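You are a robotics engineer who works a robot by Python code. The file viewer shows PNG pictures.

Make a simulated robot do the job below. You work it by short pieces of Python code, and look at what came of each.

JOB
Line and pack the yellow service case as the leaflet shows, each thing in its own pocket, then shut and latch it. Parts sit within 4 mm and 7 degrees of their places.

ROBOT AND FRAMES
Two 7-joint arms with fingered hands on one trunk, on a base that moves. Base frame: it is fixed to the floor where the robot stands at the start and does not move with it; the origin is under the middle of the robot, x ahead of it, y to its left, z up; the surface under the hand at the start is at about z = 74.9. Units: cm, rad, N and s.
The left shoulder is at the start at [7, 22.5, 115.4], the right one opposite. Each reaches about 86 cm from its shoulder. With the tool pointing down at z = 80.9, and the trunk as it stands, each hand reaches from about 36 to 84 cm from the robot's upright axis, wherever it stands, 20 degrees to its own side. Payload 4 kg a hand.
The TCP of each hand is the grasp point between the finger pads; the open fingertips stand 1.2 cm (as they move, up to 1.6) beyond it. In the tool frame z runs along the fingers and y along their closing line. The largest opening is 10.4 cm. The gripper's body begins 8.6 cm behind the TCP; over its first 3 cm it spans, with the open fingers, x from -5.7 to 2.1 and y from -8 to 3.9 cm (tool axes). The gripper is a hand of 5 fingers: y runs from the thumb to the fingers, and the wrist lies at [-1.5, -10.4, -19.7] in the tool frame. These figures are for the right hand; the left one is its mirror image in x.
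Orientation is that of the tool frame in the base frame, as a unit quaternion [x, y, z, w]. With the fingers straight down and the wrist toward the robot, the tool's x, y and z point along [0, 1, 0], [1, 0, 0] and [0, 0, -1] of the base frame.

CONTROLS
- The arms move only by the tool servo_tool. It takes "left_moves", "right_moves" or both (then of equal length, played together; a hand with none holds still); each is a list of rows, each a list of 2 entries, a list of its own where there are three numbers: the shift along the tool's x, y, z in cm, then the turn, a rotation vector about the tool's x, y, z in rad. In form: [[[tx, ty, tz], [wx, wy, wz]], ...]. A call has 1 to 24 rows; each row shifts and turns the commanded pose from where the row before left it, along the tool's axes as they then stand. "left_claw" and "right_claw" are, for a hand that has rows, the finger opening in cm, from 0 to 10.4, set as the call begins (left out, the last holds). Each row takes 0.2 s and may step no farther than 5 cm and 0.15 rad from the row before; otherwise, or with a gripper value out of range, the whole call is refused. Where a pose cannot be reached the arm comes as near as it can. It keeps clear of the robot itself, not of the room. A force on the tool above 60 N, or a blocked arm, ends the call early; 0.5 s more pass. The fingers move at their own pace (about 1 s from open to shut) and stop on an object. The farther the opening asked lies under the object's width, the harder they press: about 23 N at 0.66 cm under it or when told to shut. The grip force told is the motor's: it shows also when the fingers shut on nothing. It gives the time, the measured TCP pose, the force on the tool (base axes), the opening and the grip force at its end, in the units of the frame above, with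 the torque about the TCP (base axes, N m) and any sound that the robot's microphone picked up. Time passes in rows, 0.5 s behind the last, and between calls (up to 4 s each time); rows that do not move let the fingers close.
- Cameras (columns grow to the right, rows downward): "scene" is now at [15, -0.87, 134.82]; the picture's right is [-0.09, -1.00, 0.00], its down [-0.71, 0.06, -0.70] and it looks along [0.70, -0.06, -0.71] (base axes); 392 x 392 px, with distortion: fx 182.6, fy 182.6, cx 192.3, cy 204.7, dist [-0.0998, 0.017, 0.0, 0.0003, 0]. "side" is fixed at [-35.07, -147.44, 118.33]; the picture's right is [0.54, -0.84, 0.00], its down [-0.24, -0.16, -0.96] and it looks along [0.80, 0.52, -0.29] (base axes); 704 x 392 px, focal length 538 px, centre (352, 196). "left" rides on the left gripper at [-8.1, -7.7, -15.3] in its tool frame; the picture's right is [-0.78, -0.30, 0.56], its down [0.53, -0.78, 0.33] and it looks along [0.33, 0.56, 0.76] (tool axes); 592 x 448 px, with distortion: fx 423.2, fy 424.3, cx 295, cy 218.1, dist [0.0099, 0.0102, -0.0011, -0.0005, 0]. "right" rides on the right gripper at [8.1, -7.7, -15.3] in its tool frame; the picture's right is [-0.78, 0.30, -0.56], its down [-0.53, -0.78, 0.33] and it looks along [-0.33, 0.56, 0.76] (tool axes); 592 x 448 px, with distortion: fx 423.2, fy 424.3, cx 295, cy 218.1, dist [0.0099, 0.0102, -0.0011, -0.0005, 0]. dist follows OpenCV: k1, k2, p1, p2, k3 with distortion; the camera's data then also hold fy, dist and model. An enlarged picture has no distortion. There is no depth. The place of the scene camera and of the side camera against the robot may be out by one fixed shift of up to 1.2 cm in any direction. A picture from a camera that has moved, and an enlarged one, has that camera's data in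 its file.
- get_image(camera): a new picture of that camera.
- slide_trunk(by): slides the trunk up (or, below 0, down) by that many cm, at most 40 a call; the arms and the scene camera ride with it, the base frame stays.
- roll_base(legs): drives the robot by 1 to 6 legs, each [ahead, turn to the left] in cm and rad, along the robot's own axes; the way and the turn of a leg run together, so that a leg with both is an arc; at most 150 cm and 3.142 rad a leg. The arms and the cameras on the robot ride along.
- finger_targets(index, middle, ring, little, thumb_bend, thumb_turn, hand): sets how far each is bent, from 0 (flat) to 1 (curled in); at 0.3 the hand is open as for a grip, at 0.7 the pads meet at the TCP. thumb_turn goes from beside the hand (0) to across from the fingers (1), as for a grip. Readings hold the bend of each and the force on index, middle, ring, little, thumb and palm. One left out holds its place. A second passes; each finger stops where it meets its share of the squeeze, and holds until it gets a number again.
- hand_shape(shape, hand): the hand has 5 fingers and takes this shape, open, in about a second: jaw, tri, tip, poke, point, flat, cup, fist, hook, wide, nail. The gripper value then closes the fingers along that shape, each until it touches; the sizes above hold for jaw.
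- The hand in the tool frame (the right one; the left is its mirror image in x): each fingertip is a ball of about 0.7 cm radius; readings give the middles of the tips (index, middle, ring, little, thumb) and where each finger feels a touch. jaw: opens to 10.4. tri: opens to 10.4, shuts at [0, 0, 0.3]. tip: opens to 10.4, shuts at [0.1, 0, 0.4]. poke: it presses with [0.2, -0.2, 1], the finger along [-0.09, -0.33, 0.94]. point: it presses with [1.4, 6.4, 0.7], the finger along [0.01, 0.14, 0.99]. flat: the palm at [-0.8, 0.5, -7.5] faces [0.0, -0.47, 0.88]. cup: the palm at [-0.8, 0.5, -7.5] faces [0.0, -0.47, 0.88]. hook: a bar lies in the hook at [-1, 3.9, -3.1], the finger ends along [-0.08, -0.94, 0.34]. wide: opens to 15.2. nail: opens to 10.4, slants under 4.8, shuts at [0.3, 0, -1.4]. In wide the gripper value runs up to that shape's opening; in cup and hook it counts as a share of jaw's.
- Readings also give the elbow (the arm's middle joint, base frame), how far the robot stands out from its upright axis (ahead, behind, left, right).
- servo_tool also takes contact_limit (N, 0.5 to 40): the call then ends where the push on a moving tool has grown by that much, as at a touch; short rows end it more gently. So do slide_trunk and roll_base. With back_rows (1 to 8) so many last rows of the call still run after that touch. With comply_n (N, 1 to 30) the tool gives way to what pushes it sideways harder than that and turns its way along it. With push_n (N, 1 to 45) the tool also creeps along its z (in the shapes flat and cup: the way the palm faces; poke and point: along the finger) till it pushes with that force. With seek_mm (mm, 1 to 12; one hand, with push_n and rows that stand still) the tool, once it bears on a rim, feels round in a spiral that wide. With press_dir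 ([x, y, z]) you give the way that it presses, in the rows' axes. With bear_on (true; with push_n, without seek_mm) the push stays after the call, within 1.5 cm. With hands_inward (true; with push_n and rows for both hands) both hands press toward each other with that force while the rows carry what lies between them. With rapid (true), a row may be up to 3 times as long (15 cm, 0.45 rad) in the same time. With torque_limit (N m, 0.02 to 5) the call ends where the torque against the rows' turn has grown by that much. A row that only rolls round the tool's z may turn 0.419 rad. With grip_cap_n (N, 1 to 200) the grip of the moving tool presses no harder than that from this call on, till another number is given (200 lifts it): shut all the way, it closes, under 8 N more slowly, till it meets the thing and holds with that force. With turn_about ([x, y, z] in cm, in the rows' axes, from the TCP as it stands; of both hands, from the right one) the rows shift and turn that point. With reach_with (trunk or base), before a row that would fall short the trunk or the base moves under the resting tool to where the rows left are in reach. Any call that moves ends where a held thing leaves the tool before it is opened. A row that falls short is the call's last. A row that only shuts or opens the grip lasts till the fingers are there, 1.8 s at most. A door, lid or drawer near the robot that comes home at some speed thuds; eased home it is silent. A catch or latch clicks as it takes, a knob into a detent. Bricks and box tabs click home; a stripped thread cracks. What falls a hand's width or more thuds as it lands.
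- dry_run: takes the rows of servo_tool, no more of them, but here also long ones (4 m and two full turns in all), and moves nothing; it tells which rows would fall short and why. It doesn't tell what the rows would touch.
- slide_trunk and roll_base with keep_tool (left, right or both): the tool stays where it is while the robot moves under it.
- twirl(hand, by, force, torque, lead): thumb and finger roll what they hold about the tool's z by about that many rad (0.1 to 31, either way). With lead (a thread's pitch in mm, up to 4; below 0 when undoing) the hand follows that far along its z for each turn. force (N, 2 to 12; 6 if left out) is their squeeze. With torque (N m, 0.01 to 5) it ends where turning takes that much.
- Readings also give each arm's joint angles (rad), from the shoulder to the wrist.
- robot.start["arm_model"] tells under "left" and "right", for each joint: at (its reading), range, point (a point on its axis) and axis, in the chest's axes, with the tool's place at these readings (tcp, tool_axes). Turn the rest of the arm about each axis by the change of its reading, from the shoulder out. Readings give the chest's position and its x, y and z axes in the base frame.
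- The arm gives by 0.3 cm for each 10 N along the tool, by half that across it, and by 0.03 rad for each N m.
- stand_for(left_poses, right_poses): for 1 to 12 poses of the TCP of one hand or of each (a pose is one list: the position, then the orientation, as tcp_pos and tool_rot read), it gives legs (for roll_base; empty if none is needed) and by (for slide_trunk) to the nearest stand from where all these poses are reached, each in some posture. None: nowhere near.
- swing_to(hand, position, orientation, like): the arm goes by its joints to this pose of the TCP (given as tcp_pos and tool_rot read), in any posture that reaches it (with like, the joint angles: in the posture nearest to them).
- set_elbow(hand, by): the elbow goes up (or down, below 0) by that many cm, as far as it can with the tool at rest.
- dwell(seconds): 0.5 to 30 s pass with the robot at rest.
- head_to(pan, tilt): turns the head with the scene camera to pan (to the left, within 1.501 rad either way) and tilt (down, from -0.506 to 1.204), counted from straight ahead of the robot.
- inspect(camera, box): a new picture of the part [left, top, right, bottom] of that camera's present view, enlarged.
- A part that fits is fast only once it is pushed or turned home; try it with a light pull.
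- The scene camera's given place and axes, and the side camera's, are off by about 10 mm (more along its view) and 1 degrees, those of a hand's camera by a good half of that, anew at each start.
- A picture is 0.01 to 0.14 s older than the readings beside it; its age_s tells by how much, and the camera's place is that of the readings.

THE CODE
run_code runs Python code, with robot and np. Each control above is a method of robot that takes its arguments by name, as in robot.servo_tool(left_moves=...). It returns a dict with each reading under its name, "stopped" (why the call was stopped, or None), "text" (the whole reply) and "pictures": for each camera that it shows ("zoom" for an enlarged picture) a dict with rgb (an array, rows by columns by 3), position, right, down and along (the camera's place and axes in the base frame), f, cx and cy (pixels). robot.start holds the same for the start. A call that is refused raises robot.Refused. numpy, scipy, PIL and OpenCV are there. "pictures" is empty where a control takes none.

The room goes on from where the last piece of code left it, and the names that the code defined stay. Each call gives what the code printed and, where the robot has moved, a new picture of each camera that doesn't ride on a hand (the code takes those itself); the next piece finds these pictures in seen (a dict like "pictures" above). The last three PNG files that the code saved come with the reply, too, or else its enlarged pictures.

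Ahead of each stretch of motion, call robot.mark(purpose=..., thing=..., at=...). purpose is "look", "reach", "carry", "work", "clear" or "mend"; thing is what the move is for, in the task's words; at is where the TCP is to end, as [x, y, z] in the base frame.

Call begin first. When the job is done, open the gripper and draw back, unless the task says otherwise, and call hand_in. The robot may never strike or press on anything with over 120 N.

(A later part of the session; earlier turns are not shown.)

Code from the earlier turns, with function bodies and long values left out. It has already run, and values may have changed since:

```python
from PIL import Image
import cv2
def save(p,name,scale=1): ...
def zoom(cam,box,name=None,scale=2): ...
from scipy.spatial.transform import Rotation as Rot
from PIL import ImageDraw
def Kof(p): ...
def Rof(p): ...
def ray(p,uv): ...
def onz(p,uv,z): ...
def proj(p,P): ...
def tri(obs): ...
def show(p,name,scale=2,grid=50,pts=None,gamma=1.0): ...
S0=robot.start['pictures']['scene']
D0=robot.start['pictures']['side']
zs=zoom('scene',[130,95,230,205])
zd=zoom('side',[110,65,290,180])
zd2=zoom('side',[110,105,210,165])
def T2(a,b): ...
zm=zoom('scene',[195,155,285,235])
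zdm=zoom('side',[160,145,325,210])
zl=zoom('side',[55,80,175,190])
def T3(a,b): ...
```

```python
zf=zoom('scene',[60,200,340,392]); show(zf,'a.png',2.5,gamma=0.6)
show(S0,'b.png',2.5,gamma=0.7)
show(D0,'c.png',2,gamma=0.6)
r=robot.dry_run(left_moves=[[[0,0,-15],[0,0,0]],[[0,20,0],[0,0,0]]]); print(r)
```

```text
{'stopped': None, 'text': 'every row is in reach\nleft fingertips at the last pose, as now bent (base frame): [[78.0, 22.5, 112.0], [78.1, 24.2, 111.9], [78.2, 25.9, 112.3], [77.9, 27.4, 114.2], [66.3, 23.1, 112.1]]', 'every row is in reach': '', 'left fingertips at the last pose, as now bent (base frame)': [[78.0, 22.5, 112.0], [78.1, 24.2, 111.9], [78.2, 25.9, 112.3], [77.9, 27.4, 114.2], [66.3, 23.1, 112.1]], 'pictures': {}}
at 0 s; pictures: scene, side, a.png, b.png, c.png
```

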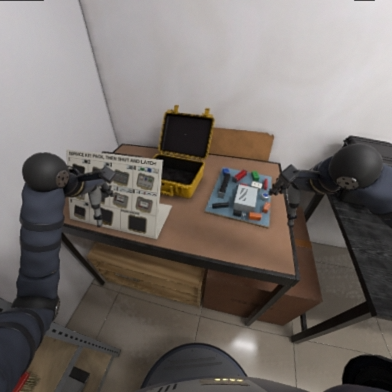

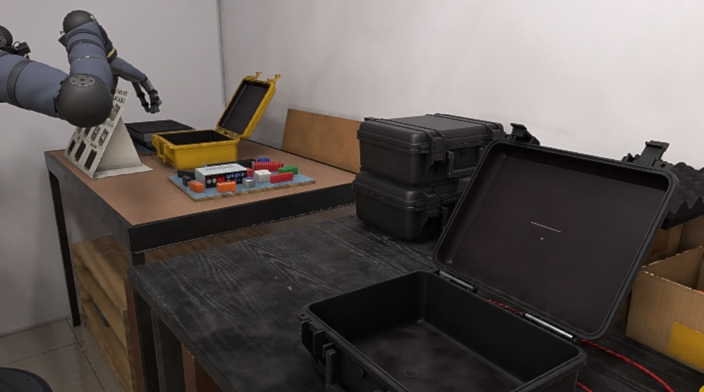

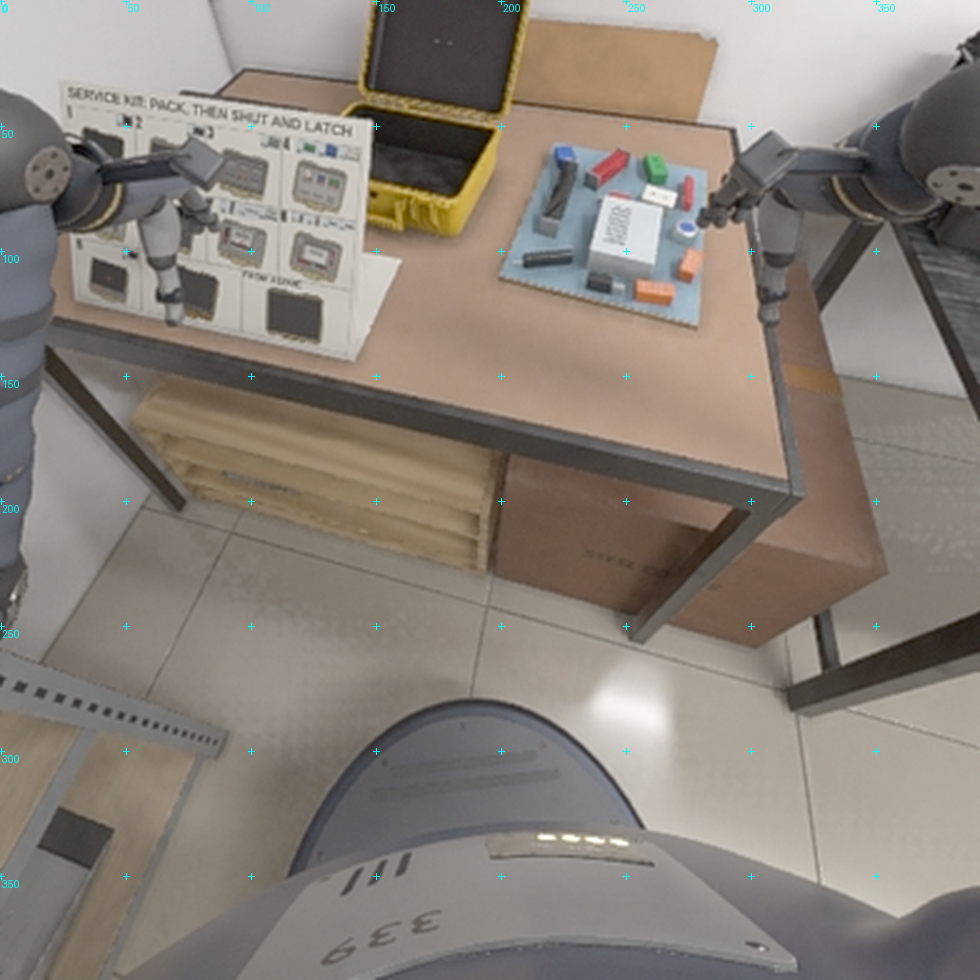

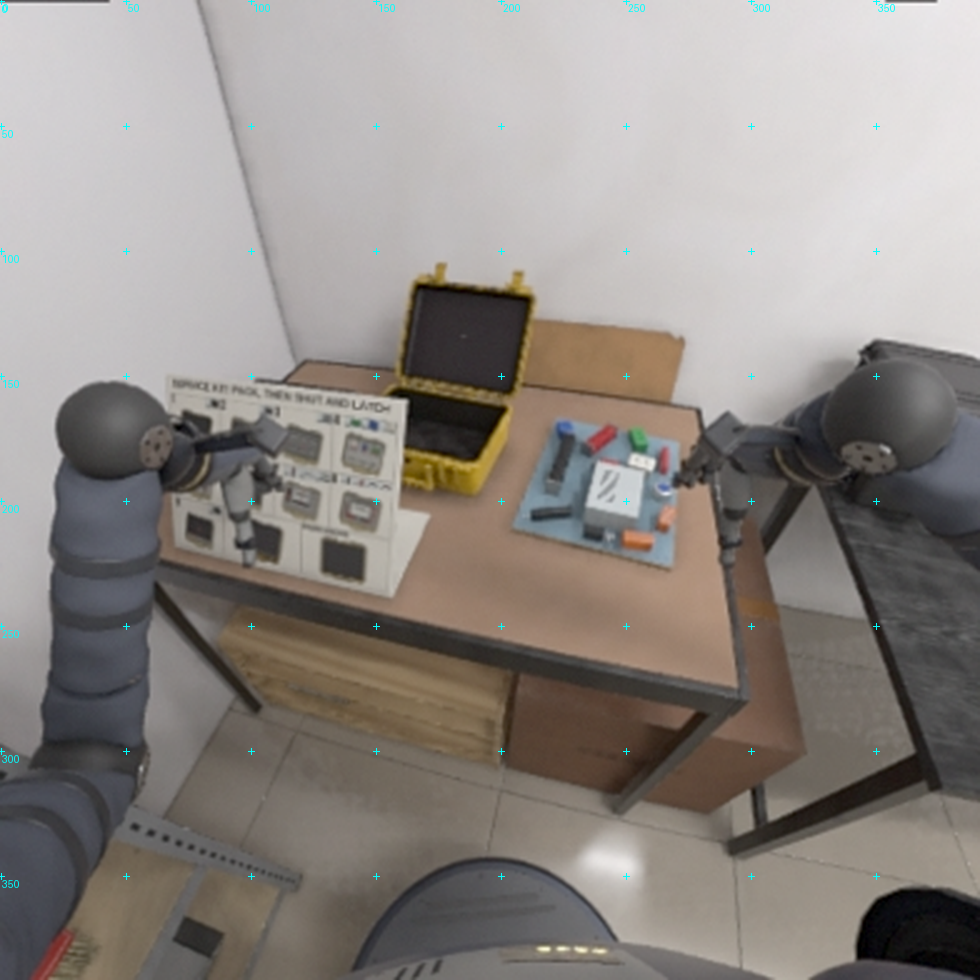

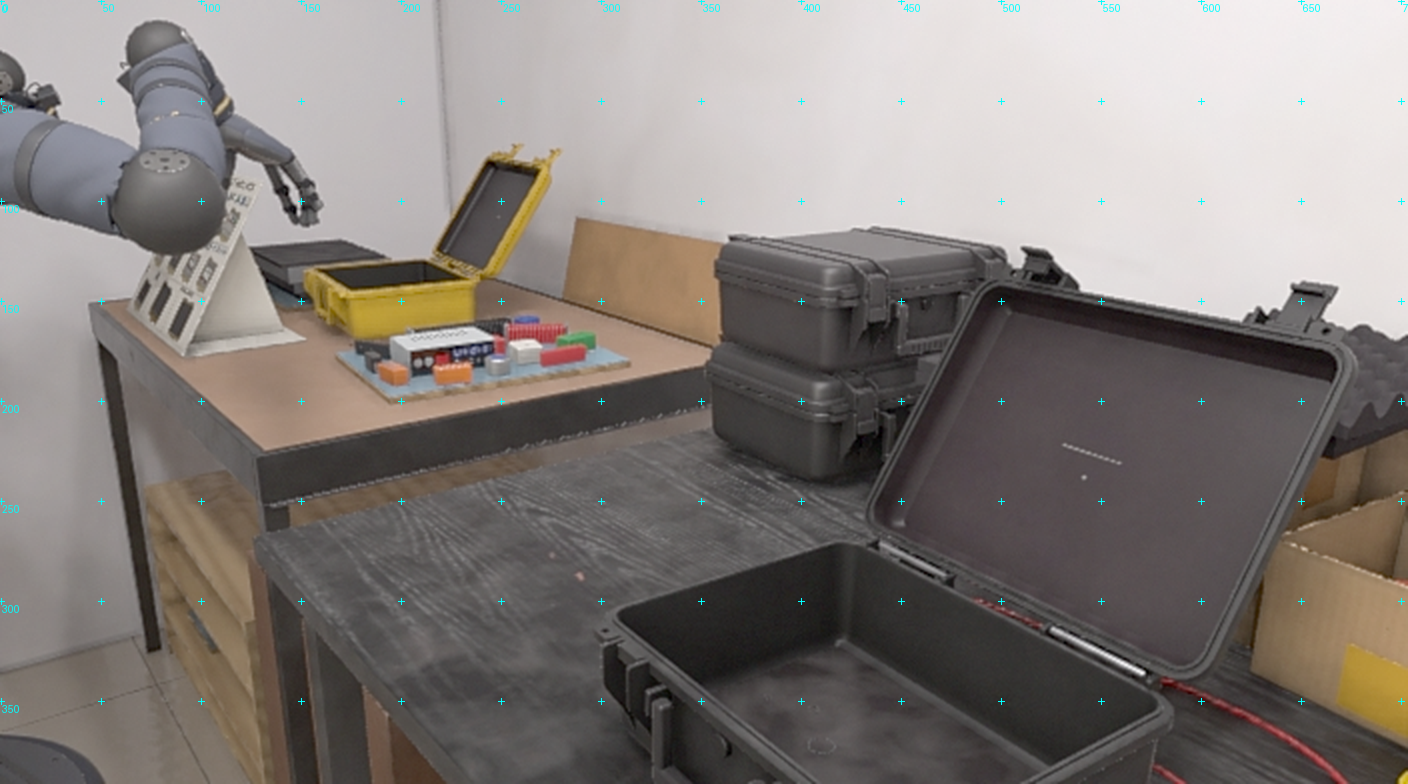

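```python
def F(uv,z=0): return onz(zf,(uv[0]/2.5,uv[1]/2.5),z)
print('legFL',F((180,510)),'legFR',F((637,643)),'crate',F((195,500)),F((487,570)),'box',F((497,572)),F((757,645)),'wall',F((147,508)),F((45,662)))
print('black table leg',F((790,712)))
for z in (0,20,25,30,35): print('base front',z,F((480,698),z),F((290,870),z),F((640,825),z))
for z in (60,80,90,100): print('shelf corner',z,F((225,745),z),F((0,660),z))
print(onz(D0,(258/2,457/2),74.9),onz(D0,(90/2,303/2),74.9), onz(D0,(152/2,650/2),0),onz(D0,(5/2,672/2),0),onz(D0,(135/2,637/2),0))
AM=robot.start['arm_model']
def fk(side,q):
    m=AM[side]; T=np.eye(4); pts=[];axs=[]
    for i in range(7):
        p=np.array(m['point'][i]);ax=np.array(m['axis'][i]);ax=ax/np.linalg.norm(ax)
        pts.append(T[:3,:3]@p+T[:3,3]); axs.append(T[:3,:3]@ax)
        Ri=Rot.from_rotvec(ax*(q[i]-m['at'][i])).as_matrix();Ti=np.eye(4);Ti[:3,:3]=Ri;Ti[:3,3]=p-Ri@p
        T=T@Ti
    Rt=np.array(m['tool_axes']).T
    return T[:3,:3]@np.array(m['tcp'])+T[:3,3],T[:3,:3]@Rt,np.array(pts),np.array(axs)
for s in ('left','right'):
    P,Rm,pts,axs=fk(s,np.zeros(7)); print(s,P,'\n',Rm,'\n',pts,'\n',axs)
```

```text
legFL [69.74 61.38  0.  ] legFR [ 34.9  -38.21   0.  ] crate [71.8  58.43  0.  ] [50.79 -9.43  0.  ] box [ 50.2  -11.57   0.  ] [ 32.47 -62.33   0.  ] wall [70.88 69.3   0.  ] [41.99 80.18  0.  ]
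black table leg [ 21.8  -63.71   0.  ]
base front 0 [28.93 -5.49  0.  ] [ 9.63 27.9   0.  ] [  9.7  -30.78   0.  ]
base front 20 [26.86 -4.8  20.  ] [10.43 23.63 20.  ] [ 10.49 -26.34  20.  ]
base front 25 [26.34 -4.63 25.  ] [10.62 22.57 25.  ] [ 10.68 -25.23  25.  ]
base front 30 [25.83 -4.46 30.  ] [10.82 21.5  30.  ] [ 10.88 -24.13  30.  ]
base front 35 [25.31 -4.29 35.  ] [11.02 20.43 35.  ] [ 11.08 -23.02  35.  ]
shelf corner 60 [21.23 22.82 60.  ] [30.59 49.15 60.  ]
shelf corner 80 [19.57 16.48 80.  ] [26.43 35.78 80.  ]
shelf corner 90 [18.73 13.32 90.  ] [24.34 29.1  90.  ]
shelf corner 100 [ 17.9   10.15 100.  ] [ 22.26  22.41 100.  ]
[ 35.86 -39.31  74.9 ] [72.01 63.8  74.9 ] [71.84 61.8   0.  ] [50.46 78.73 -0.  ] [72.96 70.14  0.  ]
left [  3.47  21.   -86.04] 
 [[-0.   0.8 -0.6]
 [ 1.   0.  -0. ]
 [-0.  -0.6 -0.8]] 
 [[  6.98  15.51   0.01]
 [  6.98  22.51   0.01]
 [  6.98  22.5   -9.89]
 [  8.98  22.51 -33.  ]
 [  6.99  22.5  -42.92]
 [  6.99  22.5  -64.  ]
 [  7.    22.5  -69.5 ]] 
 [[ 0. -1.  0.]
 [ 1. -0.  0.]
 [-0.  0.  1.]
 [-0. -1.  0.]
 [-0.  0.  1.]
 [ 0. -1.  0.]
 [-0.  0.  1.]]
right [  3.48 -21.   -86.02] 
 [[ 0.   0.8 -0.6]
 [ 1.  -0.  -0. ]
 [-0.  -0.6 -0.8]] 
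 [[  6.98 -15.49   0.01]
 [  6.98 -22.49   0.01]
 [  6.98 -22.49  -9.9 ]
 [  8.99 -22.5  -32.99]
 [  7.   -22.5  -42.91]
 [  7.01 -22.5  -63.99]
 [  7.01 -22.5  -69.49]] 
 [[ 0. -1.  0.]
 [-1.  0. -0.]
 [ 0. -0. -1.]
 [-0. -1.  0.]
 [ 0. -0. -1.]
 [ 0. -1.  0.]
 [ 0. -0. -1.]]
at 0 s; pictures: none, as the robot has not moved
```

```python
robot.mark(purpose='look',thing='shelf beside the robot',at=[52.25,22.93,97.27])
r=robot.head_to(pan=1.0,tilt=0.7)
S1=robot.get_image(camera='scene')['pictures']['scene']; show(S1,'a.png',2.5,gamma=0.8)
print({k:v for k,v in S1.items() if k!='rgb'})
```

```text
{'position': array([ 10.73,   8.88, 135.74]), 'right': array([ 0.84, -0.54, -0.  ]), 'down': array([-0.35, -0.54, -0.76]), 'along': array([ 0.41,  0.64, -0.64]), 'f': 182.6, 'cx': 192.3, 'cy': 204.7, 'fy': 182.6, 'dist': array([-0.1 ,  0.02,  0.  ,  0.  ,  0.  ]), 'model': 'radial', 'age_s': 0.045}
at 2 s; pictures: scene, side, a.png
```

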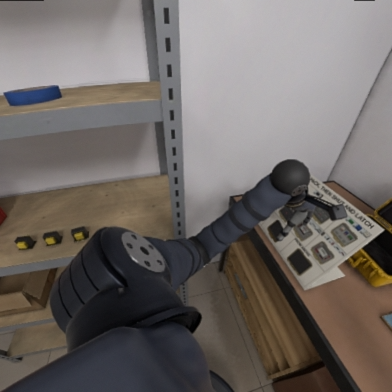

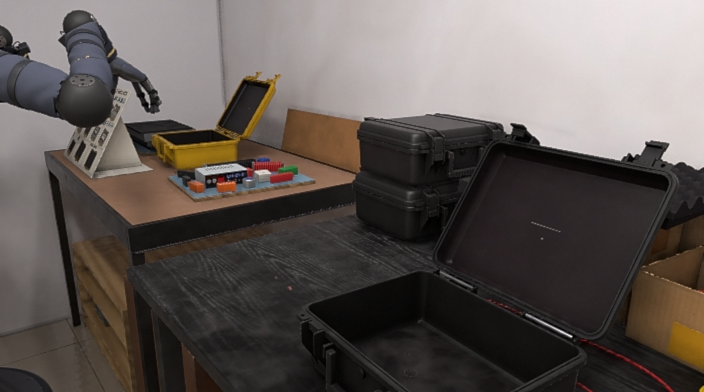

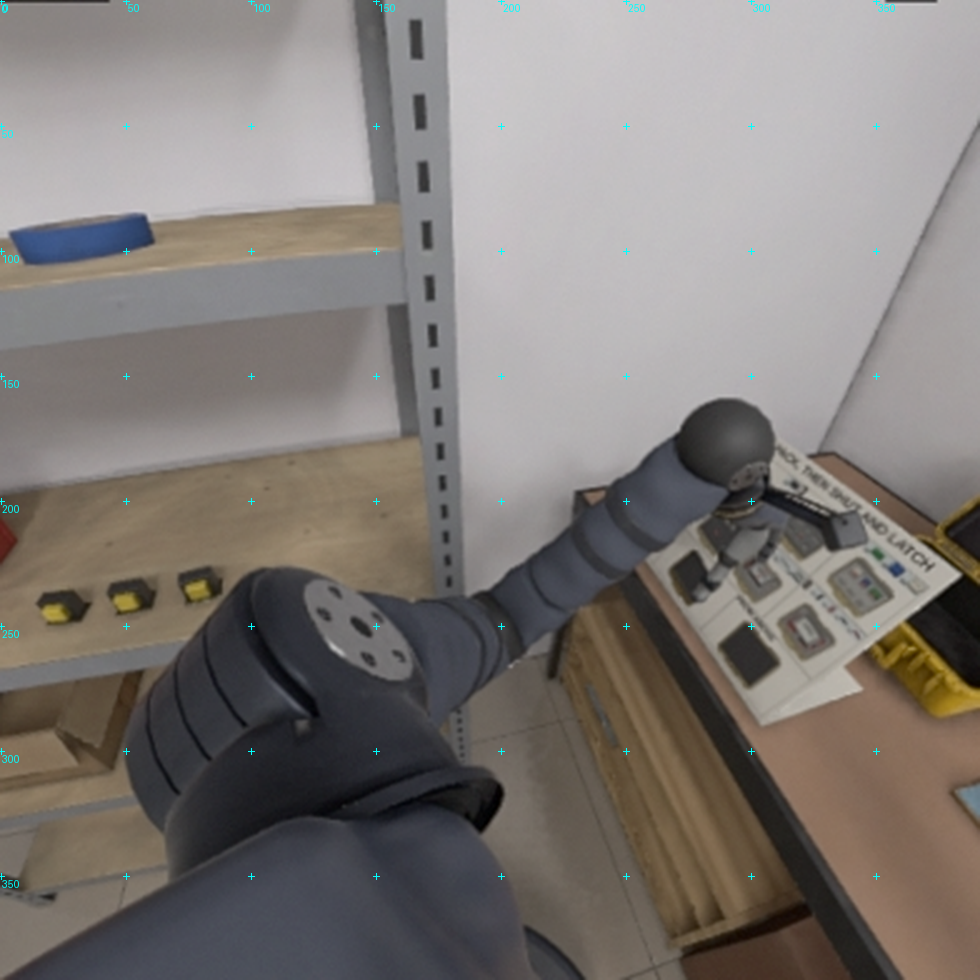

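```python
def azl(p,uv):
    o,v=ray(p,uv); d=v[:2]/np.linalg.norm(v[:2]); return o[:2],d,v[2]/np.linalg.norm(v[:2])
for uv in [(447,20),(455,300),(462,560),(468,740),(385,20),(408,300),(432,560)]: 
    o,d,s=azl(S1,(uv[0]/2.5,uv[1]/2.5)); print(uv,o,np.degrees(np.arctan2(d[1],d[0])),s)
for uv in [(228,735),(100,683),(0,645),(220,758),(100,718),(0,688)]:
    o,d,s=azl(zf,(uv[0]/2.5,uv[1]/2.5)); print(uv,o,np.degrees(np.arctan2(d[1],d[0])),s,F(uv))
print('table leg', onz(S1,(553/2.5,680/2.5),0),'table corner',onz(S1,(576/2.5,491/2.5),74.9),'crate',onz(S1,(672/2.5,948/2.5),0))
print('leaflet',onz(S1,(762/2.5,724/2.5),74.9),onz(S1,(862/2.5,688/2.5),74.9))
z1=zoom('scene',[255,175,355,275]); show(z1,'a.png',2.5,grid=0)
z1=zoom('scene',[130,150,260,330]); show(z1,'b.png',2.5,gamma=0.7)
```

```text
(447, 20) [10.73  8.88] 60.31687994353404 0.18153202546278135
(455, 300) [10.73  8.88] 60.311776744849944 -0.26315449787357753
(462, 560) [10.73  8.88] 60.6099848377009 -1.0401791033899173
(468, 740) [10.73  8.88] 61.02818843214048 -2.3842346554295846
(385, 20) [10.73  8.88] 65.92807949567965 0.18139003693001218
(408, 300) [10.73  8.88] 65.89847593734868 -0.25954375745517894
(432, 560) [10.73  8.88] 65.97020266677592 -1.030083303183206
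(228, 735) [15.   -0.87] 73.45704131174769 -3.0463080251200716 [27.6  41.55  0.  ]
(100, 683) [15.   -0.87] 71.84629251044005 -1.8595038313434464 [37.59 68.02  0.  ]
(0, 645) [15.   -0.87] 71.432376997389 -1.398524254637807 [45.7  90.51  0.  ]
(220, 758) [15.   -0.87] 77.5915616298813 -3.047866673230458 [24.51 42.33  0.  ]
(100, 718) [15.   -0.87] 75.62638198745645 -1.9512907308572196 [32.15 66.06  0.  ]
(0, 688) [15.   -0.87] 75.05925052546094 -1.4816198047826783 [38.46 87.05  0.  ]
table leg [71.71 60.32  0.  ] table corner [71.19 64.17 74.9 ] crate [51.11 -8.58  0.  ]
leaflet [57.84 10.11 74.9 ] [75.7   3.97 74.9 ]
at 2 s; pictures: a.png, b.png
```

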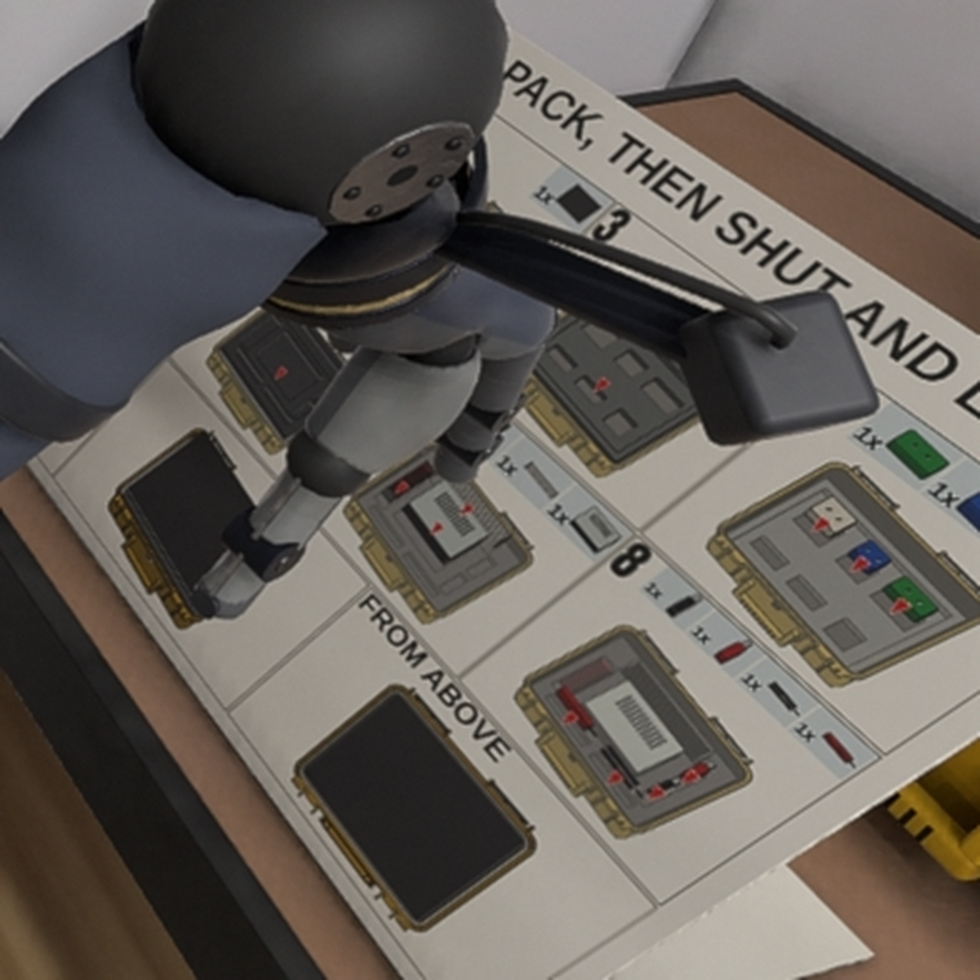

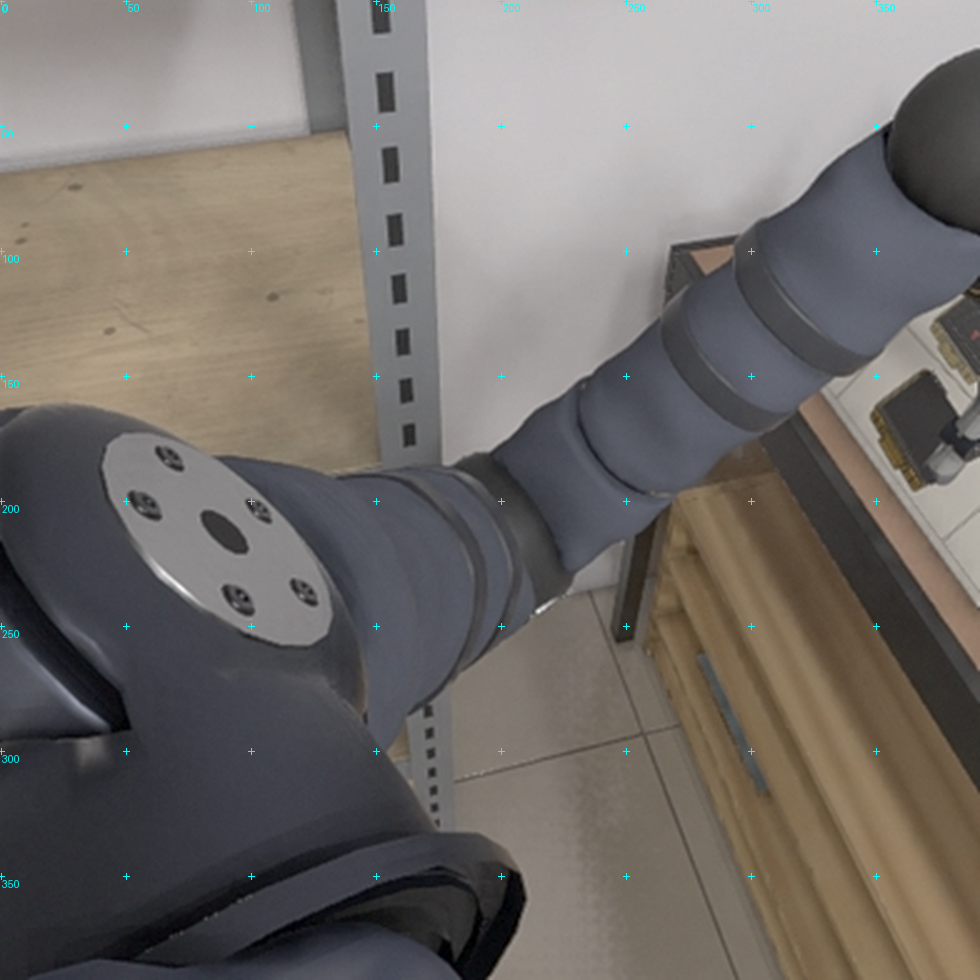

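```python
TH=np.radians(-19.4)
def Rz(t): return np.array([[np.cos(t),-np.sin(t),0],[np.sin(t),np.cos(t),0],[0,0,1.]])
RT=Rz(TH)
def t2b(p): return RT@np.array(p,float)
def b2t(p): return RT.T@np.array(p,float)
from scipy.optimize import least_squares
def ik_all(side,P,Rm,n=36):
    # chest frame; analytic over swivel
    sg=1 if side=='left' else -1
    P0,R0,pts0,ax0=FK0[side]
    S=pts0[1]; W0=pts0[5]; E0=pts0[3]
    W=P+Rm@(R0.T@(W0-P0)); d=np.linalg.norm(W-S)
    L1=np.linalg.norm(E0-S);L2=np.linalg.norm(W0-E0)
    if d>63.6: return [],d
    b0=np.arctan2(2,33)+np.arctan2(2,31)
    q4=np.pi-np.arccos((L1*L1+L2*L2-d*d)/(2*L1*L2))+b0
    if not(0.04<q4<2.5): return [],d
    R4=Rot.from_rotvec(np.array([0,-1.,0])*q4).as_matrix()
    Wq=E0+R4@(W0-E0)-S; Eq=E0-S
    def fr(w,e):
        u=w/np.linalg.norm(w); v=e-u*(e@u); v/=np.linalg.norm(v); return np.array([u,v,np.cross(u,v)]).T
    F0=fr(Wq,np.cross(np.array([0,-1.,0]),Wq)*-1)
    u=(W-S)/d; dn=np.array([0,0,-1.]); v0=dn-u*(dn@u); v0/=np.linalg.norm(v0); v1=np.cross(u,v0)
    out=[]; rg=np.array(AM[side]['range'])
    for sw in np.linspace(-np.pi,np.pi,n,endpoint=False):
        v=v0*np.cos(sw)+v1*np.sin(sw)*sg
        Rs=np.array([u,v,np.cross(u,v)]).T@F0.T
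        e=Rot.from_matrix(Rs).as_euler('YXZ')
        for e in (e,np.array([e[0]+np.pi,np.pi-e[1],e[2]+np.pi])):
            q123=np.array([-e[0],sg*e[1],sg*e[2]]); q123=(q123+np.pi)%(2*np.pi)-np.pi
            Rw=(Rs@R4).T@Rm@R0.T
            w=Rot.from_matrix(Rw).as_euler('ZYZ')
            for w in (w,np.array([w[0]+np.pi,-w[1],w[2]+np.pi])):
                q567=np.array([sg*w[0],-w[1],sg*w[2]]); q567=(q567+np.pi)%(2*np.pi)-np.pi
                q=np.r_[q123,q4,q567]
                mg=np.min(np.minimum(q-rg[:,0],rg[:,1]-q)[[0,1,2,4,5,6]])
                if mg>0.03: out.append((sw,q,S+Rs@Eq,W,S,mg))
    return out,d
FK0={s:fk(s,np.zeros(7)) for s in('left','right')}
for s in FK0:
    P,Rm,pts,_=fk(s,AM[s]['at']); o,d=ik_all(s,P,Rm,72)
    b=min(o,key=lambda x:np.abs(x[1]-AM[s]['at']).sum()); print(s,d,np.degrees(b[0]),b[1],b[2],pts[3],fk(s,b[1])[0],P)
# obstacles in table frame
def dbox(p,c,Rb,h):
    x=np.abs((p-c)@Rb)-h; return np.linalg.norm(np.maximum(x,0),axis=-1)+np.minimum(x.max(-1),0)
Ry=lambda t:Rot.from_rotvec([0,t,0]).as_matrix()
Rx=lambda t:Rot.from_rotvec([t,0,0]).as_matrix()
OB={'leaf':(np.array([58.3,49.5,88.1]),Ry(np.radians(30)),np.array([0.4,21.7,15.2])),
    'shelf':(np.array([-37.5,68.3,100]),np.eye(3),np.array([50,20,100])),
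    'lid':(np.array([107,31.8,92.5]),Rz(np.radians(-4.7))@Ry(np.radians(35)),np.array([1.5,14.5,12])),
    'wall':(np.array([50,98,100]),np.eye(3),np.array([200,10,100])),
    'table':(np.array([84,29.5,71]),np.eye(3),np.array([37,54.5,4]))}
def arm_clear(S,E,W):
    t=np.linspace(0,1,12)[:,None]; up=S+(E-S)*t; fo=E+(W-E)*t
    res={}
    for k,(c,Rb,h) in OB.items():
        res[k]=min((dbox(up,c,Rb,h)-np.linspace(8,5.8,12)).min(),(dbox(fo,c,Rb,h)-np.linspace(5.3,4.2,12)).min())
    return res
def toolR(z,y):
    z=np.array(z,float);z/=np.linalg.norm(z);y=np.array(y,float);y=y-z*(y@z);y/=np.linalg.norm(y);return np.array([np.cross(y,z),y,z]).T
def check(side,stand,P,Rm,verbose=False):
    a,l,hd,hz=stand; Rc=Rz(np.radians(hd)); C=np.array([a,l,hz])
    o,d=ik_all(side,Rc.T@(np.array(P)-C),Rc.T@Rm)
    res=[]
    for sw,q,E,W,S,mg in o:
        cl=arm_clear(C+Rc@S,C+Rc@E,C+Rc@W); res.append((int(round(np.degrees(sw))),round(min(cl.values()),1),q,mg))
    return d,res
def summ(side,stand,poses):
    for n,(P,Rm) in poses.items():
        d,res=check(side,stand,P,Rm); bs={}
        for sw,c,q,mg in res: bs[sw]=c
        print('  ',n,'d=%.1f'%d,' '.join('%d:%.0f'%(k,bs[k]) for k in sorted(bs) if k%20==0))
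dn=[0,0,-1]
s15,c15=np.sin(.26),np.cos(.26)
LP={'palmup':([86,56,83.1],toolR([0,c15,-s15],dn)),'palmup_case':([87,21,86],toolR([0,.82,-.57],dn)),
 'tray_a':([86,70,81.5],toolR(dn,[1,0,0])),'tray_l':([82,66,81.5],toolR(dn,[0,1,0])),'tray3_l':([86,62,78],toolR(dn,[0,1,0])),
 'case_a':([87,33,78],toolR(dn,[1,0,0])),'case_l':([83,30,78],toolR(dn,[0,1,0]))}
for st in [(22,17,-25,125),(22,17,-25,132),(22,19,-35,128)]:
    print(st); summ('left',st,LP)
RP={'white':([92,41,78.5],toolR(dn,[1,0,0])),'orangeL':([83,41,78.5],toolR(dn,[1,0,0])),'redcoil':([87,43,81],toolR(dn,[0,1,0])),'green_mat':([99.4,-8.4,77.3],toolR(dn,[0,1,0])),'blue_mat':([99.7,7,77.3],toolR(dn,[0,1,0]))}
for st in [(22,17,25,115),(22,17,25,122),(22,15,35,118)]:
    print(st); summ('right',st,RP)
```

```text
left 34.891842723025775 29.999999999999993 [ 0.65  0.47 -0.25  2.12  0.5  -1.95  0.47] [ 26.53  37.13 -22.29] [ 26.72  34.95 -23.42] [ 52.22  23.08 -18.02] [ 52.22  23.07 -18.02]
right 29.43296391855058 64.99999999999997 [ 0.85  1.08 -0.57  2.31 -2.14  1.66 -2.23] [ 20.43 -51.17  -9.48] [ 20.34 -51.33  -9.1 ] [ 46.07 -26.29 -15.54] [ 46.07 -26.28 -15.54]
(22, 17, -25, 125)
   palmup d=56.6 -120:8 -100:5 -80:1 -60:-3 -40:-5 -20:-4 0:-4 20:-5 40:-5 60:-3 80:0 100:4 120:7 140:10
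   palmup_case d=59.1 -140:17 -40:8 -20:5 0:1 20:-2 40:-1 60:2 80:6 100:10 120:13 140:16
   tray_a d=58.0 -120:4 -100:4 -80:2 -60:-1 -40:-4 -20:-5 0:-5 20:-4 40:-4 60:-3 80:-2 100:-0 120:1 140:2
   tray_l d=53.2 -140:9 -120:8 -100:6 -80:3 -60:-2 -40:-5 -20:-5 0:-4 20:-5 40:-4 60:-3 80:-1 100:2 120:5
   tray3_l d=56.7 -120:8 -100:5 -80:1 -60:-3 -40:-5 -20:-5 0:-5 20:-4 40:-5 60:-4 80:-2 100:2 120:4 140:7
   case_a d=47.4 -120:3 -100:1 -40:-5 -20:-5 0:-5 20:-5 40:-5 60:-5 80:-3 100:0 120:3
   case_l d=53.6 -40:4 -20:1 0:-3 20:-4 60:-4 80:0 100:4 120:7
(22, 17, -25, 132)
   palmup d=60.3 -120:9 -100:6 -80:4 -60:1 -40:-1 -20:-2 0:-3 20:-3 40:-1 60:1 80:3 100:6 120:8 140:10
   palmup_case d=61.7 -140:17 -120:17 -100:16 -80:14 -60:12 -40:10 -20:7 0:5 20:4 40:5 60:7 80:10 100:12 120:14 140:16
   tray_a d=61.2 -100:3 -80:2 -60:1 -40:-0 -20:-2 0:-2 20:-2 40:-2 60:-1 80:-0 100:1 120:2 140:3 160:3
   tray_l d=56.7 -120:8 -100:7 -80:4 -60:1 -40:-2 -20:-3 0:-4 20:-3 40:-2 60:-1 80:1 100:3 120:5 140:7
   tray3_l d=60.4 -120:8 -100:6 -80:4 -60:1 -40:-2 -20:-3 0:-3 20:-3 40:-2 60:-1 80:1 100:3 120:5 140:7
   case_a d=51.7 -120:3 -100:1 -80:-1 -60:-4 -40:-4 -20:-4 0:-4 20:-4 40:-4 60:-4 80:-2 100:1 120:3 140:4
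   case_l d=57.5 -140:10 -120:9 -60:5 -40:3 -20:1 0:-2 20:-4 40:-4 60:-1 80:2 100:5 120:7 140:8
(22, 19, -35, 128)
   palmup d=55.9 -120:10 -100:7 -80:3 -60:-1 -40:-4 -20:-4 0:-5 20:-5 40:-5 60:-2 80:1 100:5 120:9 140:11
   palmup_case d=57.4 -140:17 -120:17 -100:17 -80:16 -60:13 -40:9 -20:5 0:1 20:-2 40:-1 60:3 80:8 100:13 120:16 140:17
   tray_a d=58.2 -100:4 -80:3 -60:0 -40:-2 -20:-4 0:-4 20:-4 40:-3 60:-2 80:-1 100:0 120:2 140:3 160:3
   tray_l d=52.9 -120:9 -100:8 -80:4 -60:-1 -40:-4 -20:-5 0:-4 20:-4 40:-4 60:-2 80:-0 100:3 120:5 140:7
   tray3_l d=56.3 -120:9 -100:7 -80:3 -60:-2 -40:-5 -20:-5 0:-5 20:-5 40:-5 60:-4 80:-1 100:2 120:5 140:8
   case_a d=47.0 -120:4 -100:2 -80:-1 -60:-2 -40:-5 -20:-5 0:-4 20:-4 40:-5 60:-5 80:-2 100:1 120:4 140:5
   case_l d=52.7 -120:10 -40:4 -20:1 0:-3 20:-5 40:-5 60:-3 80:2 100:6 120:8 140:9
(22, 17, 25, 115)
   white d=61.6 -20:-4 0:-2 20:-0 40:1 60:2 80:3 100:3 120:4 140:4
   orangeL d=55.5 0:-4 20:-2 40:-1 60:-0 80:-0 100:0 120:1 140:1
   redcoil d=62.1 -140:5 -40:-0 -20:1 0:3 20:5 40:7 60:8 80:9 100:9 120:10 140:9
   green_mat d=68.1 
   blue_mat d=65.9 
(22, 17, 25, 122)
   white d=63.8 
   orangeL d=58.0 0:-5 20:-4 40:-3 60:-2 80:-1 100:0 120:1 140:1
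   redcoil d=64.1 
   green_mat d=70.3 
   blue_mat d=68.2 
(22, 15, 35, 118)
   white d=59.9 -20:-4 0:-2 20:1 40:2 60:3 80:4 100:5 120:6 140:6
   orangeL d=54.1 -20:-4 0:-4 20:-2 40:-1 60:0 80:1 100:1 120:2 140:1
   redcoil d=60.1 -140:7 -120:5 -60:-3 -40:-2 -20:1 0:4 20:6 40:8 60:10 80:11 100:12 120:12 140:12
   green_mat d=66.7 
   blue_mat d=64.2
at 2 s; pictures: none, as the robot has not moved
```

```python
def arm_clear(S,E,W):
    t=np.linspace(0,1,14)[:,None]; up=S+(E-S)*t; fo=E+(W-E)*t
    res={}
    for k,(c,Rb,h) in OB.items():
        res[k]=min((dbox(up,c,Rb,h)-np.linspace(7,5.3,14)).min(),(dbox(fo,c,Rb,h)-np.linspace(5.0,3.4,14)).min())
    return res
def summ(side,stand,poses,sws=(40,80,120)):
    for n,(P,Rm) in poses.items():
        d,res=check(side,stand,P,Rm); bs={}
        for sw,c,q,mg in res: bs[sw]=c
        print(n,'d=%.1f'%d,' '.join('%d:%.0f'%(k,bs[k]) for k in sorted(bs) if k%20==0 and k>=0))
        for sw,c,q,mg in res:
            if sw in sws and q[1]<1.8: print('       ',sw,q)
AP={'palmup':([86,56,83.1],toolR([0,c15,-s15],dn)),'palmup_case':([87,21,86],toolR([0,.82,-.57],dn)),
 'tray_a':([86,70,81.5],toolR(dn,[1,0,0])),'tray_l':([82,66,81.5],toolR(dn,[0,1,0])),'tray3_l':([86,62,78],toolR(dn,[0,1,0])),
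 'case_a':([87,33,78],toolR(dn,[1,0,0])),'case_l':([83,30,78],toolR(dn,[0,1,0])),
 'white':([92,41,78.5],toolR(dn,[1,0,0])),'orangeL':([83,41,78.5],toolR(dn,[1,0,0])),'redcoil':([87,43,81],toolR(dn,[0,1,0])),
 'green_mat_l':([99.4,-8.4,77.3],toolR(dn,[0,1,0])),'green_mat_-l':([99.4,-8.4,77.3],toolR(dn,[0,-1,0])),'green_mat_a':([99.4,-8.4,77.3],toolR(dn,[1,0,0])),'orange_mat':([70,-11,77],toolR(dn,[1,0,0])),'psu':([80,-4,78],toolR(dn,[0,1,0]))}
summ('right',(22,20,64,122),AP,sws=(80,))
```

```text
palmup d=51.4 0:-3 20:1 40:4 60:7 80:9 100:11 120:12
        80 [ 0.4   1.05 -0.65  1.41  1.4  -0.7   2.69]
        80 [ 0.4   1.05 -0.65  1.41 -1.74  0.7  -0.45]
palmup_case d=43.7 40:16 60:20 80:20 100:20 120:20 140:20 160:20
        80 [-0.96  0.87  0.9   1.77  1.4  -1.26  2.29]
        80 [-0.96  0.87  0.9   1.77 -1.74  1.26 -0.85]
tray_a d=63.7 
tray_l d=58.5 0:-5 20:-6 40:-3 60:1 80:5 100:9 120:11 140:11
        80 [ 1.01  0.74 -1.19  0.97  1.49 -0.72 -0.4 ]
        80 [ 1.01  0.74 -1.19  0.97 -1.65  0.72  2.74]
tray3_l d=60.1 0:-5 20:-5 40:-2 60:1 80:4 100:7 120:10 140:11
        80 [ 0.93  0.76 -1.11  0.84  1.63 -0.7  -0.66]
        80 [ 0.93  0.76 -1.11  0.84 -1.51  0.7   2.48]
case_a d=42.4 0:-1 20:2 40:4 60:5 80:6 100:6 120:7
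        80 [-0.24  1.06 -0.14  1.82  0.31 -1.3   1.58]
        80 [-0.24  1.06 -0.14  1.82 -2.83  1.3  -1.56]
case_l d=46.2 0:6 20:10 40:13 60:15 80:16 100:16 140:16 160:16
        80 [-0.62  0.95  0.4   1.66  1.52 -0.85 -0.85]
        80 [-0.62  0.95  0.4   1.66 -1.62  0.85  2.29]
white d=49.1 0:-4 20:1 40:4 60:6 80:8 100:10 120:11
        80 [ 0.34  1.06 -0.62  1.52  0.42 -1.26  1.55]
        80 [ 0.34  1.06 -0.62  1.52 -2.72  1.26 -1.59]
orangeL d=42.9 0:-4 20:-2 40:-0 60:1 80:3 100:3 120:3
        80 [ 0.26  1.06 -0.68  1.8   0.35 -1.45  1.76]
        80 [ 0.26  1.06 -0.68  1.8  -2.8   1.45 -1.38]
redcoil d=50.8 0:-0 20:5 40:8 60:11 80:13 100:15 120:15
        80 [ 0.09  1.13 -0.27  1.44  1.53 -0.81 -0.65]
        80 [ 0.09  1.13 -0.27  1.44 -1.61  0.81  2.49]
green_mat_l d=70.4 
green_mat_-l d=60.0 0:11 20:14 40:14 60:14 80:14 100:14 120:14 140:14 160:14
        80 [-0.49  1.04  0.53  0.85  0.59 -1.43  1.91]
        80 [-0.49  1.04  0.53  0.85 -2.55  1.43 -1.23]
green_mat_a d=56.8 0:14 20:16 40:18 60:19 80:19 100:19 120:19
        80 [-0.88  0.76  0.96  1.09  1.14 -0.63  0.06]
orange_mat d=41.0 0:9 20:12 40:16 60:18 80:18
        80 [-1.05 -0.15  1.18  1.88  1.03 -0.7  -0.17]
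        80 [-1.05 -0.15  1.18  1.88 -2.11  0.7   2.97]
psu d=53.4 40:17 60:19 80:19 100:19 120:19 140:19
        80 [-1.01  0.54  1.1   1.3   1.8  -1.37 -1.75]
        80 [-1.01  0.54  1.1   1.3  -1.34  1.37  1.4 ]
at 2 s; pictures: none, as the robot has not moved
```

```python
HS=np.array([[0.6,5.9,0.3,1],[-4.3,5.7,-1.9,1],[-2,6,0.2,1],[0,-6,0.2,1],[0,-6,-4,1.3],[-1.8,-2,-10,5],[-1.8,3.5,-6,3.6],[8.1,-7.7,-15.3,3],[-1.5,-6.5,-14.5,4.2]])
def body_clear(side,q,stand,detail=False):
    a,l,hd,hz=stand; Rc=Rz(np.radians(hd)); C=np.array([a,l,hz])
    P,Rm,pts,_=fk(side,q); g=lambda p:C+p@Rc.T
    cl=arm_clear(g(pts[1]),g(pts[3]),g(pts[5]))
    H=HS.copy()
    if side=='left': H[:,0]*=-1
    hp=g(P+H[:,:3]@Rm.T)
    ch={k:(dbox(hp,c,Rb,h)-H[:,3]).min() for k,(c,Rb,h) in OB.items()}
    if detail: return {k:(round(cl[k],1),round(ch[k],1)) for k in cl}
    return {k:min(cl[k],ch[k]) for k in cl}
def arc(st,dist,turn,n=10):
    out=[]
    for t in np.linspace(0,1,n+1):
        h0=np.radians(st[2]);th=turn*t
        ch=dist*t*(np.sinc(th/2/np.pi)); out.append((st[0]+ch*np.cos(h0+th/2),st[1]+ch*np.sin(h0+th/2),np.degrees(h0+th),st[3]))
    return out
st0=(*b2t([0.05,-0.09,0])[:2],19.4,125)
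path=arc(st0,29,np.radians(40))+[(22,18.4,h,122) for h in (50,60,75)]
print(path[10])
print('now',body_clear('left',AM['left']['at'],(st0[0],st0[1],19.4,115.5),True))
def minpath(side,q,path):
    rs=[body_clear(side,q,s) for s in path]; return {k:round(min(r[k] for r in rs),1) for k in rs[0]}
for q in ([0.0,0.1,-0.6,1.9,0.4,-1.2,0.4],[-0.3,0.1,-0.6,2.1,0.4,-1.2,0.4],[-0.3,0.1,-0.6,1.7,0.4,-1.0,0.4],[0,0.1,-0.9,1.5,0.4,-0.8,0.4],[-0.35,0.1,0,0.5,0,-0.2,0.4],[-0.4,0.15,0,0.8,0,-0.5,0.]):
    P,Rm,pts,_=fk('left',q); print(q,'tcp',P,'E',pts[3],'W',pts[5],minpath('left',q,path))
print('right as is',minpath('right',AM['right']['at'],path[:11]))
```

```text
(np.float64(22.034010090453727), np.float64(17.967363740574182), np.float64(59.39999999999999), 125)
now {'leaf': (np.float64(34.1), np.float64(12.6)), 'shelf': (np.float64(1.3), np.float64(20.5)), 'lid': (np.float64(72.2), np.float64(52.7)), 'wall': (np.float64(40.9), np.float64(42.0)), 'table': (np.float64(32.2), np.float64(21.2))}
[0.0, 0.1, -0.6, 1.9, 0.4, -1.2, 0.4] tcp [ 36.52  -6.68 -43.94] E [  8.64  24.68 -32.94] W [ 33.38   7.01 -26.54] {'leaf': np.float64(-1.8), 'shelf': np.float64(0.0), 'lid': np.float64(43.0), 'wall': np.float64(26.5), 'table': np.float64(0.2)}
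[-0.3, 0.1, -0.6, 2.1, 0.4, -1.2, 0.4] tcp [ 25.23  -7.93 -42.98] E [ -1.17  24.68 -31.96] W [ 24.35   7.68 -26.99] {'leaf': np.float64(0.9), 'shelf': np.float64(3.1), 'lid': np.float64(48.4), 'wall': np.float64(37.2), 'table': np.float64(0.4)}
[-0.3, 0.1, -0.6, 1.7, 0.4, -1.0, 0.4] tcp [ 21.97  -6.47 -57.04] E [ -1.17  24.68 -31.96] W [ 23.35   7.05 -39.27] {'leaf': np.float64(7.4), 'shelf': np.float64(3.1), 'lid': np.float64(55.2), 'wall': np.float64(39.7), 'table': np.float64(0.6)}
[0, 0.1, -0.9, 1.5, 0.4, -0.8, 0.4] tcp [ 27.66 -13.17 -57.13] E [  8.23  24.24 -32.99] W [ 27.37   0.66 -39.56] {'leaf': np.float64(-1.0), 'shelf': np.float64(2.7), 'lid': np.float64(45.5), 'wall': np.float64(36.5), 'table': np.float64(-5.6)}
[-0.35, 0.1, 0, 0.5, 0, -0.2, 0.4] tcp [ -3.5   28.05 -84.38] E [ -2.4   25.8  -31.53] W [  0.32  28.61 -62.35] {'leaf': np.float64(44.0), 'shelf': np.float64(3.1), 'lid': np.float64(90.2), 'wall': np.float64(42.8), 'table': np.float64(37.7)}
[-0.4, 0.15, 0, 0.8, 0, -0.5, 0.0] tcp [  0.77  32.69 -81.48] E [ -3.88  27.44 -30.83] W [  6.46  30.88 -59.92] {'leaf': np.float64(43.4), 'shelf': np.float64(-1.2), 'lid': np.float64(90.7), 'wall': np.float64(38.5), 'table': np.float64(37.4)}
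right as is {'leaf': np.float64(6.8), 'shelf': np.float64(41.3), 'lid': np.float64(31.5), 'wall': np.float64(37.4), 'table': np.float64(33.2)}
at 2 s; pictures: none, as the robot has not moved
```

```python
np.set_printoptions(legacy='1.25')
def jpath(side,q0,q1,stand,n=20):
    rs=[body_clear(side,np.array(q0)+(np.array(q1)-q0)*t,stand) for t in np.linspace(0,1,n+1)]
    P0=fk(side,q0)[0];P1=fk(side,q1)[0];u=(P1-P0)/max(1e-6,np.linalg.norm(P1-P0))
    ps=np.array([fk(side,np.array(q0)+(np.array(q1)-q0)*t)[0] for t in np.linspace(0,1,n+1)])
    tt=np.clip((ps-P0)@u,0,np.linalg.norm(P1-P0)); dev=np.linalg.norm(ps-P0-tt[:,None]*u,axis=1).max()
    return {k:[round(r[k],1) for r in rs[::4]]+[('min',round(min(r[k] for r in rs),1))] for k in rs[0]},'dev',round(dev,1),'sink',round(min(P0[2],P1[2])-ps[:,2].min(),1)
for q in ([-0.55,0.08,-0.25,1.25,0.3,-0.6,0.4],[-0.6,0.08,-0.15,1.2,0.2,-0.6,0.4],[-0.6,0.1,-0.1,1.3,0.1,-0.9,0.2]):
    P,Rm,pts,_=fk('left',q); print(q,'tcp',P,'E',pts[3],'W',pts[5],minpath('left',q,path))
    print(jpath('left',np.array(AM['left']['at']),q,st0))
print(robot.swing_to.__doc__)
```

```text
[-0.55, 0.08, -0.25, 1.25, 0.3, -0.6, 0.4] tcp [  7.36  10.29 -74.84] E [ -8.58  24.65 -29.09] W [  8.83  18.48 -54.07] {'leaf': 25.6, 'shelf': 3.1, 'lid': 74.5, 'wall': 42.8, 'table': 20.6}
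({'leaf': [17.3, 9.3, 4.7, 11.9, 26.1, 41.9, ('min', 4.7)], 'shelf': [1.3, 5.0, 9.2, 12.8, 17.6, 17.8, ('min', 1.3)], 'lid': [55.9, 50.3, 52.0, 60.9, 72.6, 87.4, ('min', 50.0)], 'wall': [40.9, 43.8, 46.3, 50.7, 56.9, 57.5, ('min', 40.9)], 'table': [30.7, 16.8, 2.6, 7.7, 21.3, 35.2, ('min', 2.0)]}, 'dev', 15.2, 'sink', 0.0)
[-0.6, 0.08, -0.15, 1.2, 0.2, -0.6, 0.4] tcp [  2.42  16.1  -76.5 ] E [ -9.97  24.85 -28.28] W [  5.46  21.69 -55.06] {'leaf': 31.3, 'shelf': 3.1, 'lid': 79.9, 'wall': 42.8, 'table': 26.0}
({'leaf': [17.3, 9.3, 5.2, 14.9, 28.3, 46.0, ('min', 5.2)], 'shelf': [1.3, 5.1, 8.8, 11.8, 14.6, 17.8, ('min', 1.3)], 'lid': [55.9, 50.6, 53.4, 63.4, 75.7, 92.2, ('min', 50.5)], 'wall': [40.9, 42.8, 44.4, 48.1, 53.9, 57.5, ('min', 40.9)], 'table': [30.7, 16.3, 2.2, 10.3, 24.1, 39.8, ('min', 2.2)]}, 'dev', 16.9, 'sink', 0.0)
[-0.6, 0.1, -0.1, 1.3, 0.1, -0.9, 0.2] tcp [  0.48  21.21 -74.17] E [ -9.93  25.6  -28.24] W [  8.27  23.7  -53.35] {'leaf': 32.8, 'shelf': 3.1, 'lid': 81.7, 'wall': 42.8, 'table': 27.8}
({'leaf': [17.3, 10.5, 7.6, 16.5, 29.3, 46.6, ('min', 7.6)], 'shelf': [1.3, 5.0, 8.4, 11.0, 12.0, 17.8, ('min', 1.3)], 'lid': [55.9, 52.0, 55.2, 64.9, 77.0, 93.3, ('min', 52.0)], 'wall': [40.9, 42.4, 43.5, 46.5, 51.6, 57.5, ('min', 40.9)], 'table': [30.7, 16.5, 4.5, 12.3, 25.4, 41.0, ('min', 4.5)]}, 'dev', 16.0, 'sink', 0.0)
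None
at 2 s; pictures: none, as the robot has not moved
```

```python
for q in ([-0.75,0.1,-0.1,1.45,0.1,-1.0,0.2],[-0.8,0.1,-0.05,1.5,0.1,-1.1,0.2],[-0.7,0.1,0,1.4,0.0,-1.15,0.2],[-0.8,0.1,0,1.35,0.0,-0.9,0.2]):
    P,Rm,pts,_=fk('left',q); print(q,'tcp',P,'E',pts[3],'W',pts[5],minpath('left',q,path))
    j=jpath('left',np.array(AM['left']['at']),q,st0); print(j[0]['table'],j[0]['leaf'],j[1:])
```

```text
[-0.75, 0.1, -0.1, 1.45, 0.1, -1.0, 0.2] tcp [ -5.68  20.41 -70.37] E [-13.96  25.6  -25.39] W [  4.19  23.14 -50.49] {'leaf': 34.4, 'shelf': 3.1, 'lid': 83.1, 'wall': 42.8, 'table': 30.1}
[30.7, 15.9, 6.8, 16.0, 29.2, 45.2, ('min', 6.7)] [17.3, 11.2, 10.1, 20.0, 33.4, 50.7, ('min', 9.3)] ('dev', 16.5, 'sink', 0.0)
[-0.8, 0.1, -0.05, 1.5, 0.1, -1.1, 0.2] tcp [ -8.5   22.18 -68.32] E [-15.19  25.7  -24.31] W [  3.14  24.58 -49.38] {'leaf': 36.2, 'shelf': 3.1, 'lid': 84.9, 'wall': 42.8, 'table': 32.1}
[30.7, 15.7, 8.3, 18.1, 30.7, 46.9, ('min', 7.6)] [17.3, 11.7, 11.6, 22.0, 34.6, 52.0, ('min', 10.4)] ('dev', 16.8, 'sink', 0.1)
[-0.7, 0.1, 0, 1.4, 0.0, -1.15, 0.2] tcp [ -6.66  26.57 -69.92] E [-12.64  25.8  -26.4 ] W [  5.83  26.52 -51.37] {'leaf': 37.4, 'shelf': 3.1, 'lid': 86.4, 'wall': 42.8, 'table': 32.8}
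[30.7, 16.0, 7.8, 17.4, 29.1, 45.7, ('min', 7.4)] [17.3, 11.7, 11.1, 20.9, 32.7, 50.2, ('min', 10.1)] ('dev', 16.8, 'sink', 0.0)
[-0.8, 0.1, 0, 1.35, 0.0, -0.9, 0.2] tcp [-11.24  26.63 -71.45] E [-15.18  25.8  -24.31] W [ -0.64  26.67 -51.75] {'leaf': 41.3, 'shelf': 3.1, 'lid': 89.9, 'wall': 42.8, 'table': 36.7}
[30.7, 15.3, 7.5, 18.5, 32.9, 51.4, ('min', 6.3)] [17.3, 10.9, 10.8, 22.2, 36.8, 56.4, ('min', 9.2)] ('dev', 19.0, 'sink', 0.3)
at 2 s; pictures: none, as the robot has not moved
```

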